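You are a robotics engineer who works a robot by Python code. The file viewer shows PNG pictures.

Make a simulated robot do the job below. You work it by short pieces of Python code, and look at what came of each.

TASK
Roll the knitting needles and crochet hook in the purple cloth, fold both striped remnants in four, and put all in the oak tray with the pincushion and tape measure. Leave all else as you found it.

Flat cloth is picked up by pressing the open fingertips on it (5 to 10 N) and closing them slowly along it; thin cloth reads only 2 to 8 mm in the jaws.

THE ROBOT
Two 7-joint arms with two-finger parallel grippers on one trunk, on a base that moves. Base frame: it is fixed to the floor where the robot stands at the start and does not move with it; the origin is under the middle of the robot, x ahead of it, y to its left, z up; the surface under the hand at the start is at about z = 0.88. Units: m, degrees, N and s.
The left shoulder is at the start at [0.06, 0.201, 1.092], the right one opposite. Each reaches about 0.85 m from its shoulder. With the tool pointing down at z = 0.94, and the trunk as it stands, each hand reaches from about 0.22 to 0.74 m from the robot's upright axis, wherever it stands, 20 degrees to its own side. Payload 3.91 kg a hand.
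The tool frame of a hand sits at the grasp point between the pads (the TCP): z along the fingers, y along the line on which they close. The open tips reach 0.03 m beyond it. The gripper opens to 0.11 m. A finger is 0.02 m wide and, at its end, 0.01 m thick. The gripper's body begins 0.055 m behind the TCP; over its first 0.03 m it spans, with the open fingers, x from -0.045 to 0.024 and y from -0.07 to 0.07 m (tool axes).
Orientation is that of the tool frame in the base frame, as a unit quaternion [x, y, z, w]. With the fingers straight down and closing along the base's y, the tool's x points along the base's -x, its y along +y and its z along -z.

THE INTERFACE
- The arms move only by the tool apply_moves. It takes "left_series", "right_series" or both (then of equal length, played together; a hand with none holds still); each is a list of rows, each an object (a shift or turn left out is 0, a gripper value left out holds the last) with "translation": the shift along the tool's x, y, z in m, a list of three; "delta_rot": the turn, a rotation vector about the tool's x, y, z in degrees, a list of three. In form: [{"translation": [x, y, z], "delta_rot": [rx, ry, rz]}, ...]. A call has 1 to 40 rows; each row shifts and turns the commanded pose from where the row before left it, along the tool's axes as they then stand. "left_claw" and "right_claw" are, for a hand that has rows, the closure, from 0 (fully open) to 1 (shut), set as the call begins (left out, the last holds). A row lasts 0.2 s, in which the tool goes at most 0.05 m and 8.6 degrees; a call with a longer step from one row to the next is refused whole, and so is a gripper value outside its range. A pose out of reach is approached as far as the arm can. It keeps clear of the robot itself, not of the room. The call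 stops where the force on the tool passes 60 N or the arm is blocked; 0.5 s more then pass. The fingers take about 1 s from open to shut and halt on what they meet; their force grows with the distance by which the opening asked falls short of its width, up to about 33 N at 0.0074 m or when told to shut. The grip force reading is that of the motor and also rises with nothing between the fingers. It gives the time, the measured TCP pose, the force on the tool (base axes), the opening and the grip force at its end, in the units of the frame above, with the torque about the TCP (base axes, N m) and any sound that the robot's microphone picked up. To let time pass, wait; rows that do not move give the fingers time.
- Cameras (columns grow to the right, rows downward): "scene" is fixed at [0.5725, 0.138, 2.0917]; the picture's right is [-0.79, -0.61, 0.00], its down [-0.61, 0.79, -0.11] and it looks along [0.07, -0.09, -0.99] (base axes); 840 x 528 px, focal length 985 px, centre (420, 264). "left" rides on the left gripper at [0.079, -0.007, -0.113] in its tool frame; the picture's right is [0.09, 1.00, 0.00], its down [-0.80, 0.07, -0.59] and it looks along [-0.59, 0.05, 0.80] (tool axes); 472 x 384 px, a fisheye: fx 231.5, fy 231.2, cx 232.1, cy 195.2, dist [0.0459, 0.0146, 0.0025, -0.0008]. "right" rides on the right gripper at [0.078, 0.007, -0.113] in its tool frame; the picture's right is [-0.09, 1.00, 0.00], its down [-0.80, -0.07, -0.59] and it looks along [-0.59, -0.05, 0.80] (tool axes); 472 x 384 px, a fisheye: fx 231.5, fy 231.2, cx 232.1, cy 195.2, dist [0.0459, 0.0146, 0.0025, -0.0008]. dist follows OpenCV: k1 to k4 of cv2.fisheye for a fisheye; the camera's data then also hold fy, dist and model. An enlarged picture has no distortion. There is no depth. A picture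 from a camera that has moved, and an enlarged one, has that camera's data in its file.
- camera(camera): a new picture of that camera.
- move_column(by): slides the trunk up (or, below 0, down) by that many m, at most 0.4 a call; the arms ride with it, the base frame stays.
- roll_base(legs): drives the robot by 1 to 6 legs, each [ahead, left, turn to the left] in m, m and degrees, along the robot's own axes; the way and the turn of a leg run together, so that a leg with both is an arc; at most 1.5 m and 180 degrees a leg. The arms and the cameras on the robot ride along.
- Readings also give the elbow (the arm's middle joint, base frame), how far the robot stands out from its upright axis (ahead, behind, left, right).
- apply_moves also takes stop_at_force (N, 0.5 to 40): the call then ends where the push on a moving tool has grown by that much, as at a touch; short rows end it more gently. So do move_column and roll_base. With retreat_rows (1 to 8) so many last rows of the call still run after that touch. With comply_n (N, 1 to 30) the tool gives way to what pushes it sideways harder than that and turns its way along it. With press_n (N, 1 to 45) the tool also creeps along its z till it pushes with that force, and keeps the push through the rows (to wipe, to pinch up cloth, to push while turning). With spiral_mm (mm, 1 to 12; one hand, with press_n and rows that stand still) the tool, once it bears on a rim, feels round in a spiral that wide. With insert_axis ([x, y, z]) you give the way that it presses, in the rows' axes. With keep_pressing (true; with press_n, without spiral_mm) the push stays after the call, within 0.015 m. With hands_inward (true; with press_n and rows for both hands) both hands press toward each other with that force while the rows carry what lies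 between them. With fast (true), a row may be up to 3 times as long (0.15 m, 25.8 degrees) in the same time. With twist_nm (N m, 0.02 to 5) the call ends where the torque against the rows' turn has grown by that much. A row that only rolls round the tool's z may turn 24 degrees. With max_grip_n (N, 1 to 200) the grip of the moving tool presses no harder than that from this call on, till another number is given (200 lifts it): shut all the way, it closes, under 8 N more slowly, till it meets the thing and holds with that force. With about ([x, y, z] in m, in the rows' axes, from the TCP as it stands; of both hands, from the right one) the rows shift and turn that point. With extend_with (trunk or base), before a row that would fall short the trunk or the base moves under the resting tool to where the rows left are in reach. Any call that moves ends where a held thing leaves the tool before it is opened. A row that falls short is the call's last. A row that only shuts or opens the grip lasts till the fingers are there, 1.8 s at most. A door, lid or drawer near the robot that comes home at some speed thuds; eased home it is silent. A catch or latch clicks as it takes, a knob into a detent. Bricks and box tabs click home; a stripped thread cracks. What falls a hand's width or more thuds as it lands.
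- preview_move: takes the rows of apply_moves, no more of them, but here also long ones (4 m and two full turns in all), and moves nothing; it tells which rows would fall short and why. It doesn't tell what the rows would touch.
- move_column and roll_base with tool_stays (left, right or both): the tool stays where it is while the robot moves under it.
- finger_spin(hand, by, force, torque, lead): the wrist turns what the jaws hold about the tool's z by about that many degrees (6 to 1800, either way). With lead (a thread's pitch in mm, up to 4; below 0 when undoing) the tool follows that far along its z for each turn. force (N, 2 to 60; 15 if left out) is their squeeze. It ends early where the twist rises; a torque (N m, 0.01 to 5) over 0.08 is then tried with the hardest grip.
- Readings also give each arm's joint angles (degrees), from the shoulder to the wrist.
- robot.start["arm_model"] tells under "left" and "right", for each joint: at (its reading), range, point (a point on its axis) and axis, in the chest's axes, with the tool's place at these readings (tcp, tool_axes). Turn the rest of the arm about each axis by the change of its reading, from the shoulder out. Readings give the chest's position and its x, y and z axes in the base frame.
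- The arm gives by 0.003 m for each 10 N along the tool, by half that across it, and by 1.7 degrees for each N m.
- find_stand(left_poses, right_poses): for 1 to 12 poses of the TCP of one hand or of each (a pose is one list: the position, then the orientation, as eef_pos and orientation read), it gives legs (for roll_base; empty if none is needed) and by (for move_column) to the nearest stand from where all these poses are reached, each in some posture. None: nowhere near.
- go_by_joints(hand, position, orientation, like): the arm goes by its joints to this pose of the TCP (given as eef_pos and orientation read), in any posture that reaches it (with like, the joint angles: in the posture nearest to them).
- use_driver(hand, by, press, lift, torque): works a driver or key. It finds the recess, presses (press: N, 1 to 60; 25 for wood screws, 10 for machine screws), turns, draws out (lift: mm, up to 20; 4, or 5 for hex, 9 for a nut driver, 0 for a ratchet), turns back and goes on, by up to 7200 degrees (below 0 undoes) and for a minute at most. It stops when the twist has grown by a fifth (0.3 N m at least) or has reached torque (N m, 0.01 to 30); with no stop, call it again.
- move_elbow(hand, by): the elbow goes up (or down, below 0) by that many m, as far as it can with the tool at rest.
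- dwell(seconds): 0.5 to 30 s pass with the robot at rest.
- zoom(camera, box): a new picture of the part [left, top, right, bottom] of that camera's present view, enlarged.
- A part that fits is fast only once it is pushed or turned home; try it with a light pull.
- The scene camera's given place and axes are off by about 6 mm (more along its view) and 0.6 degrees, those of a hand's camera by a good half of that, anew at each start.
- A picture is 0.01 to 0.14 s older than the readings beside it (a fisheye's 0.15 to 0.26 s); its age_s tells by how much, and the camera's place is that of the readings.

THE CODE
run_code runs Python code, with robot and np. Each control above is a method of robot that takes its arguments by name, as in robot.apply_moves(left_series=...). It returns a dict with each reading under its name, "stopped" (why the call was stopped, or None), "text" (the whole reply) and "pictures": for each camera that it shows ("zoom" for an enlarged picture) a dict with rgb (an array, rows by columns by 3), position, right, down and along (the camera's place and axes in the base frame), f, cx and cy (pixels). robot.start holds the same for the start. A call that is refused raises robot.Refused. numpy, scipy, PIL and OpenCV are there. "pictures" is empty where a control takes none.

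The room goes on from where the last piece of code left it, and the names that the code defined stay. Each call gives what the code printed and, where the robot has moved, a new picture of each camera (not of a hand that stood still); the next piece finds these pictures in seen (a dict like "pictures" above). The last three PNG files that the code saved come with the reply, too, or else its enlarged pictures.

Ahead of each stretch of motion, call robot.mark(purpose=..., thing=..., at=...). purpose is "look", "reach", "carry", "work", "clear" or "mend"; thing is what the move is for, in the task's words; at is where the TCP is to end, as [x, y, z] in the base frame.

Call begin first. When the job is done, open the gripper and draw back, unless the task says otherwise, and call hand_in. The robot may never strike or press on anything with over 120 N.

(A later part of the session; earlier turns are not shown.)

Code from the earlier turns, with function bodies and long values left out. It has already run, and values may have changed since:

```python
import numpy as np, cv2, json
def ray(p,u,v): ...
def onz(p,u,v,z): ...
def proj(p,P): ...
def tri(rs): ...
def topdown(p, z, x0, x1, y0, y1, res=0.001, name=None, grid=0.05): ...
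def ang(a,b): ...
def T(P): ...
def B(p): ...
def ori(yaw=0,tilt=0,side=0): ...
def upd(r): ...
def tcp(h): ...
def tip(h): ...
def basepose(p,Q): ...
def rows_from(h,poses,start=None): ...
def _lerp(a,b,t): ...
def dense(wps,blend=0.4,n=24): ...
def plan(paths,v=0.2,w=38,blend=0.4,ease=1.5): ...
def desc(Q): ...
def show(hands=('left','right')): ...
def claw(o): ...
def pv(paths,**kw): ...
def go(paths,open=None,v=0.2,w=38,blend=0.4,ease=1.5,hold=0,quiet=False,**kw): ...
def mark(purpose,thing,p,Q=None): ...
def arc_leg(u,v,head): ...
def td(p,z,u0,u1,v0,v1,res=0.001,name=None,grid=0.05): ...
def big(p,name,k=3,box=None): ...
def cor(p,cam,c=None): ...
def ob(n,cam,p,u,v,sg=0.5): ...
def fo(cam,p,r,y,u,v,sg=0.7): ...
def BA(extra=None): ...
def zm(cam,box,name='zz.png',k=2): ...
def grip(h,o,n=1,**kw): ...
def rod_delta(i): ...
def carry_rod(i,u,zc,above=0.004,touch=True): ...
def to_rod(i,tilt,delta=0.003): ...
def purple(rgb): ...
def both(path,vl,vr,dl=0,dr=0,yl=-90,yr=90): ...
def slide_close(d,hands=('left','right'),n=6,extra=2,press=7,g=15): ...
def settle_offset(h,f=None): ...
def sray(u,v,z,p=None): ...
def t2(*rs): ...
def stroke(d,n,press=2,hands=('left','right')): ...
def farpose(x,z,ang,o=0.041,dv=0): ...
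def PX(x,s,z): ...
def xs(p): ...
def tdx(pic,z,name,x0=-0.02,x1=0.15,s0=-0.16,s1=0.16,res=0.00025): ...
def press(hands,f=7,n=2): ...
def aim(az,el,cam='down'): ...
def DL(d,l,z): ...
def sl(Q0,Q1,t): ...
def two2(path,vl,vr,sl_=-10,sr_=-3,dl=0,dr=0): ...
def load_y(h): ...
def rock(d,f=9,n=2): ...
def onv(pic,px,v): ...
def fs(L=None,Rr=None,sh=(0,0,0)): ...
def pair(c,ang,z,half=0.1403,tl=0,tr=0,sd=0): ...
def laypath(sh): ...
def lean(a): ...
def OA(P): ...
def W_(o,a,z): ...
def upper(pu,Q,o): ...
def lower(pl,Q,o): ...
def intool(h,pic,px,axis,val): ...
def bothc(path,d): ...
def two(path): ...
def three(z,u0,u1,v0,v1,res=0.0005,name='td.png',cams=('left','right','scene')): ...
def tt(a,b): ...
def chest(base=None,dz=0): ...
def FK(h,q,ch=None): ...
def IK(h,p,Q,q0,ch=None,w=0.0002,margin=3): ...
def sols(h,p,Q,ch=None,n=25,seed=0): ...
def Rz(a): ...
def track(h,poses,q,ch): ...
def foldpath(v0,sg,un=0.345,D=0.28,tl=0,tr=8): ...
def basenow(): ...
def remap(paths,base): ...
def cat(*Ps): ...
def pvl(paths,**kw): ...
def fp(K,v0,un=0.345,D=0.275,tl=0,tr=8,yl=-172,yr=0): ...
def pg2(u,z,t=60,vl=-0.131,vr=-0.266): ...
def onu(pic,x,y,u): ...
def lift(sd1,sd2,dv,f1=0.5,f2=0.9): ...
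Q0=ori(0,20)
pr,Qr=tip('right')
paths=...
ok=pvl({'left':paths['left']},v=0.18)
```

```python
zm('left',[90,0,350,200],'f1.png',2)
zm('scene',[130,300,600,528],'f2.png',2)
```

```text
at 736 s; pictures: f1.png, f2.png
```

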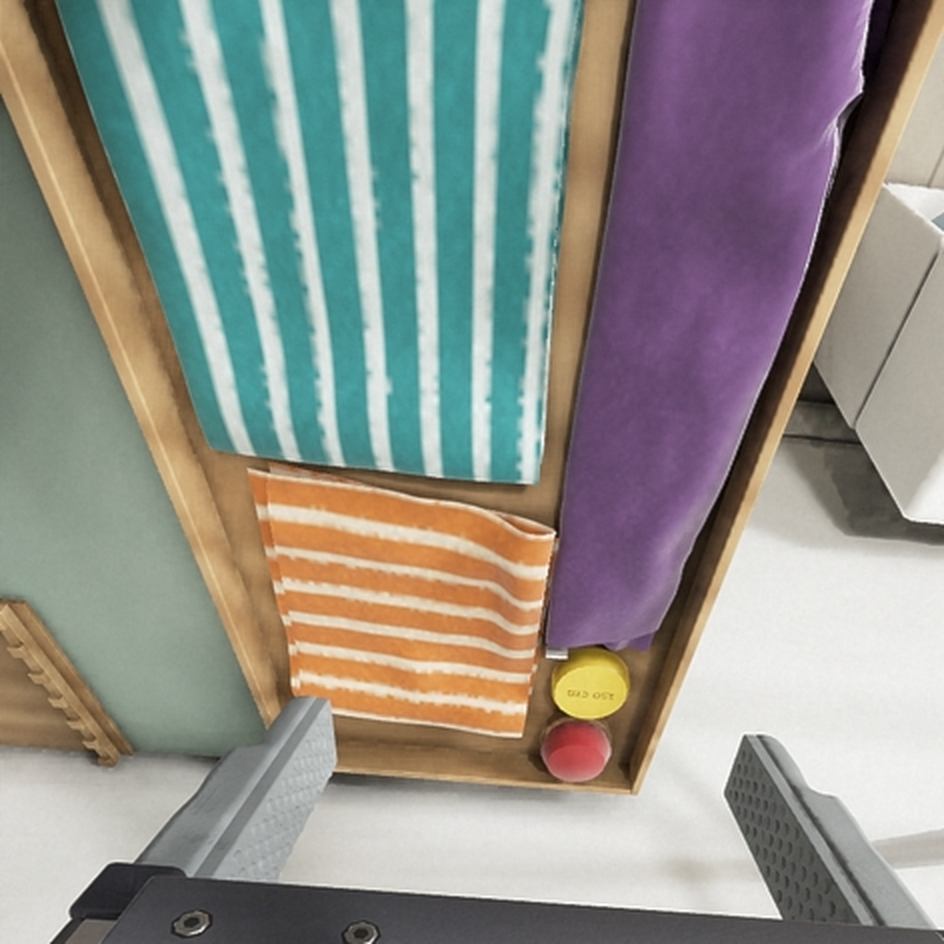

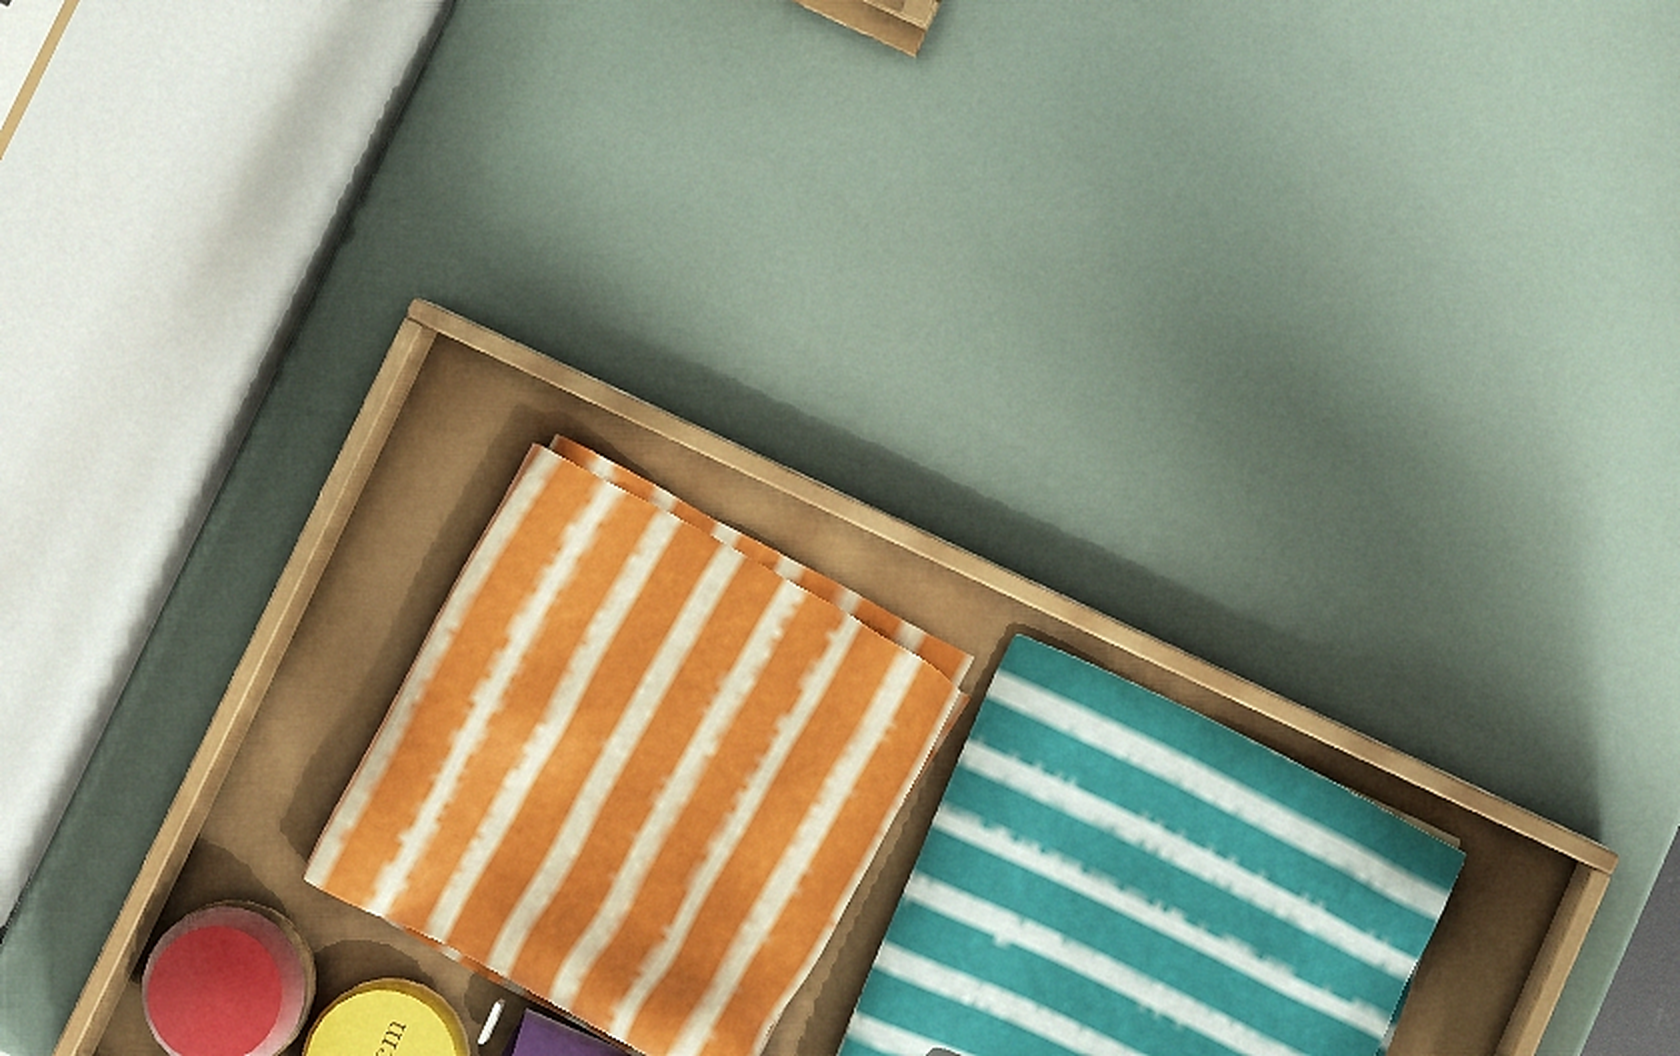

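Request:
hand_in()

```text
Handed in.
```

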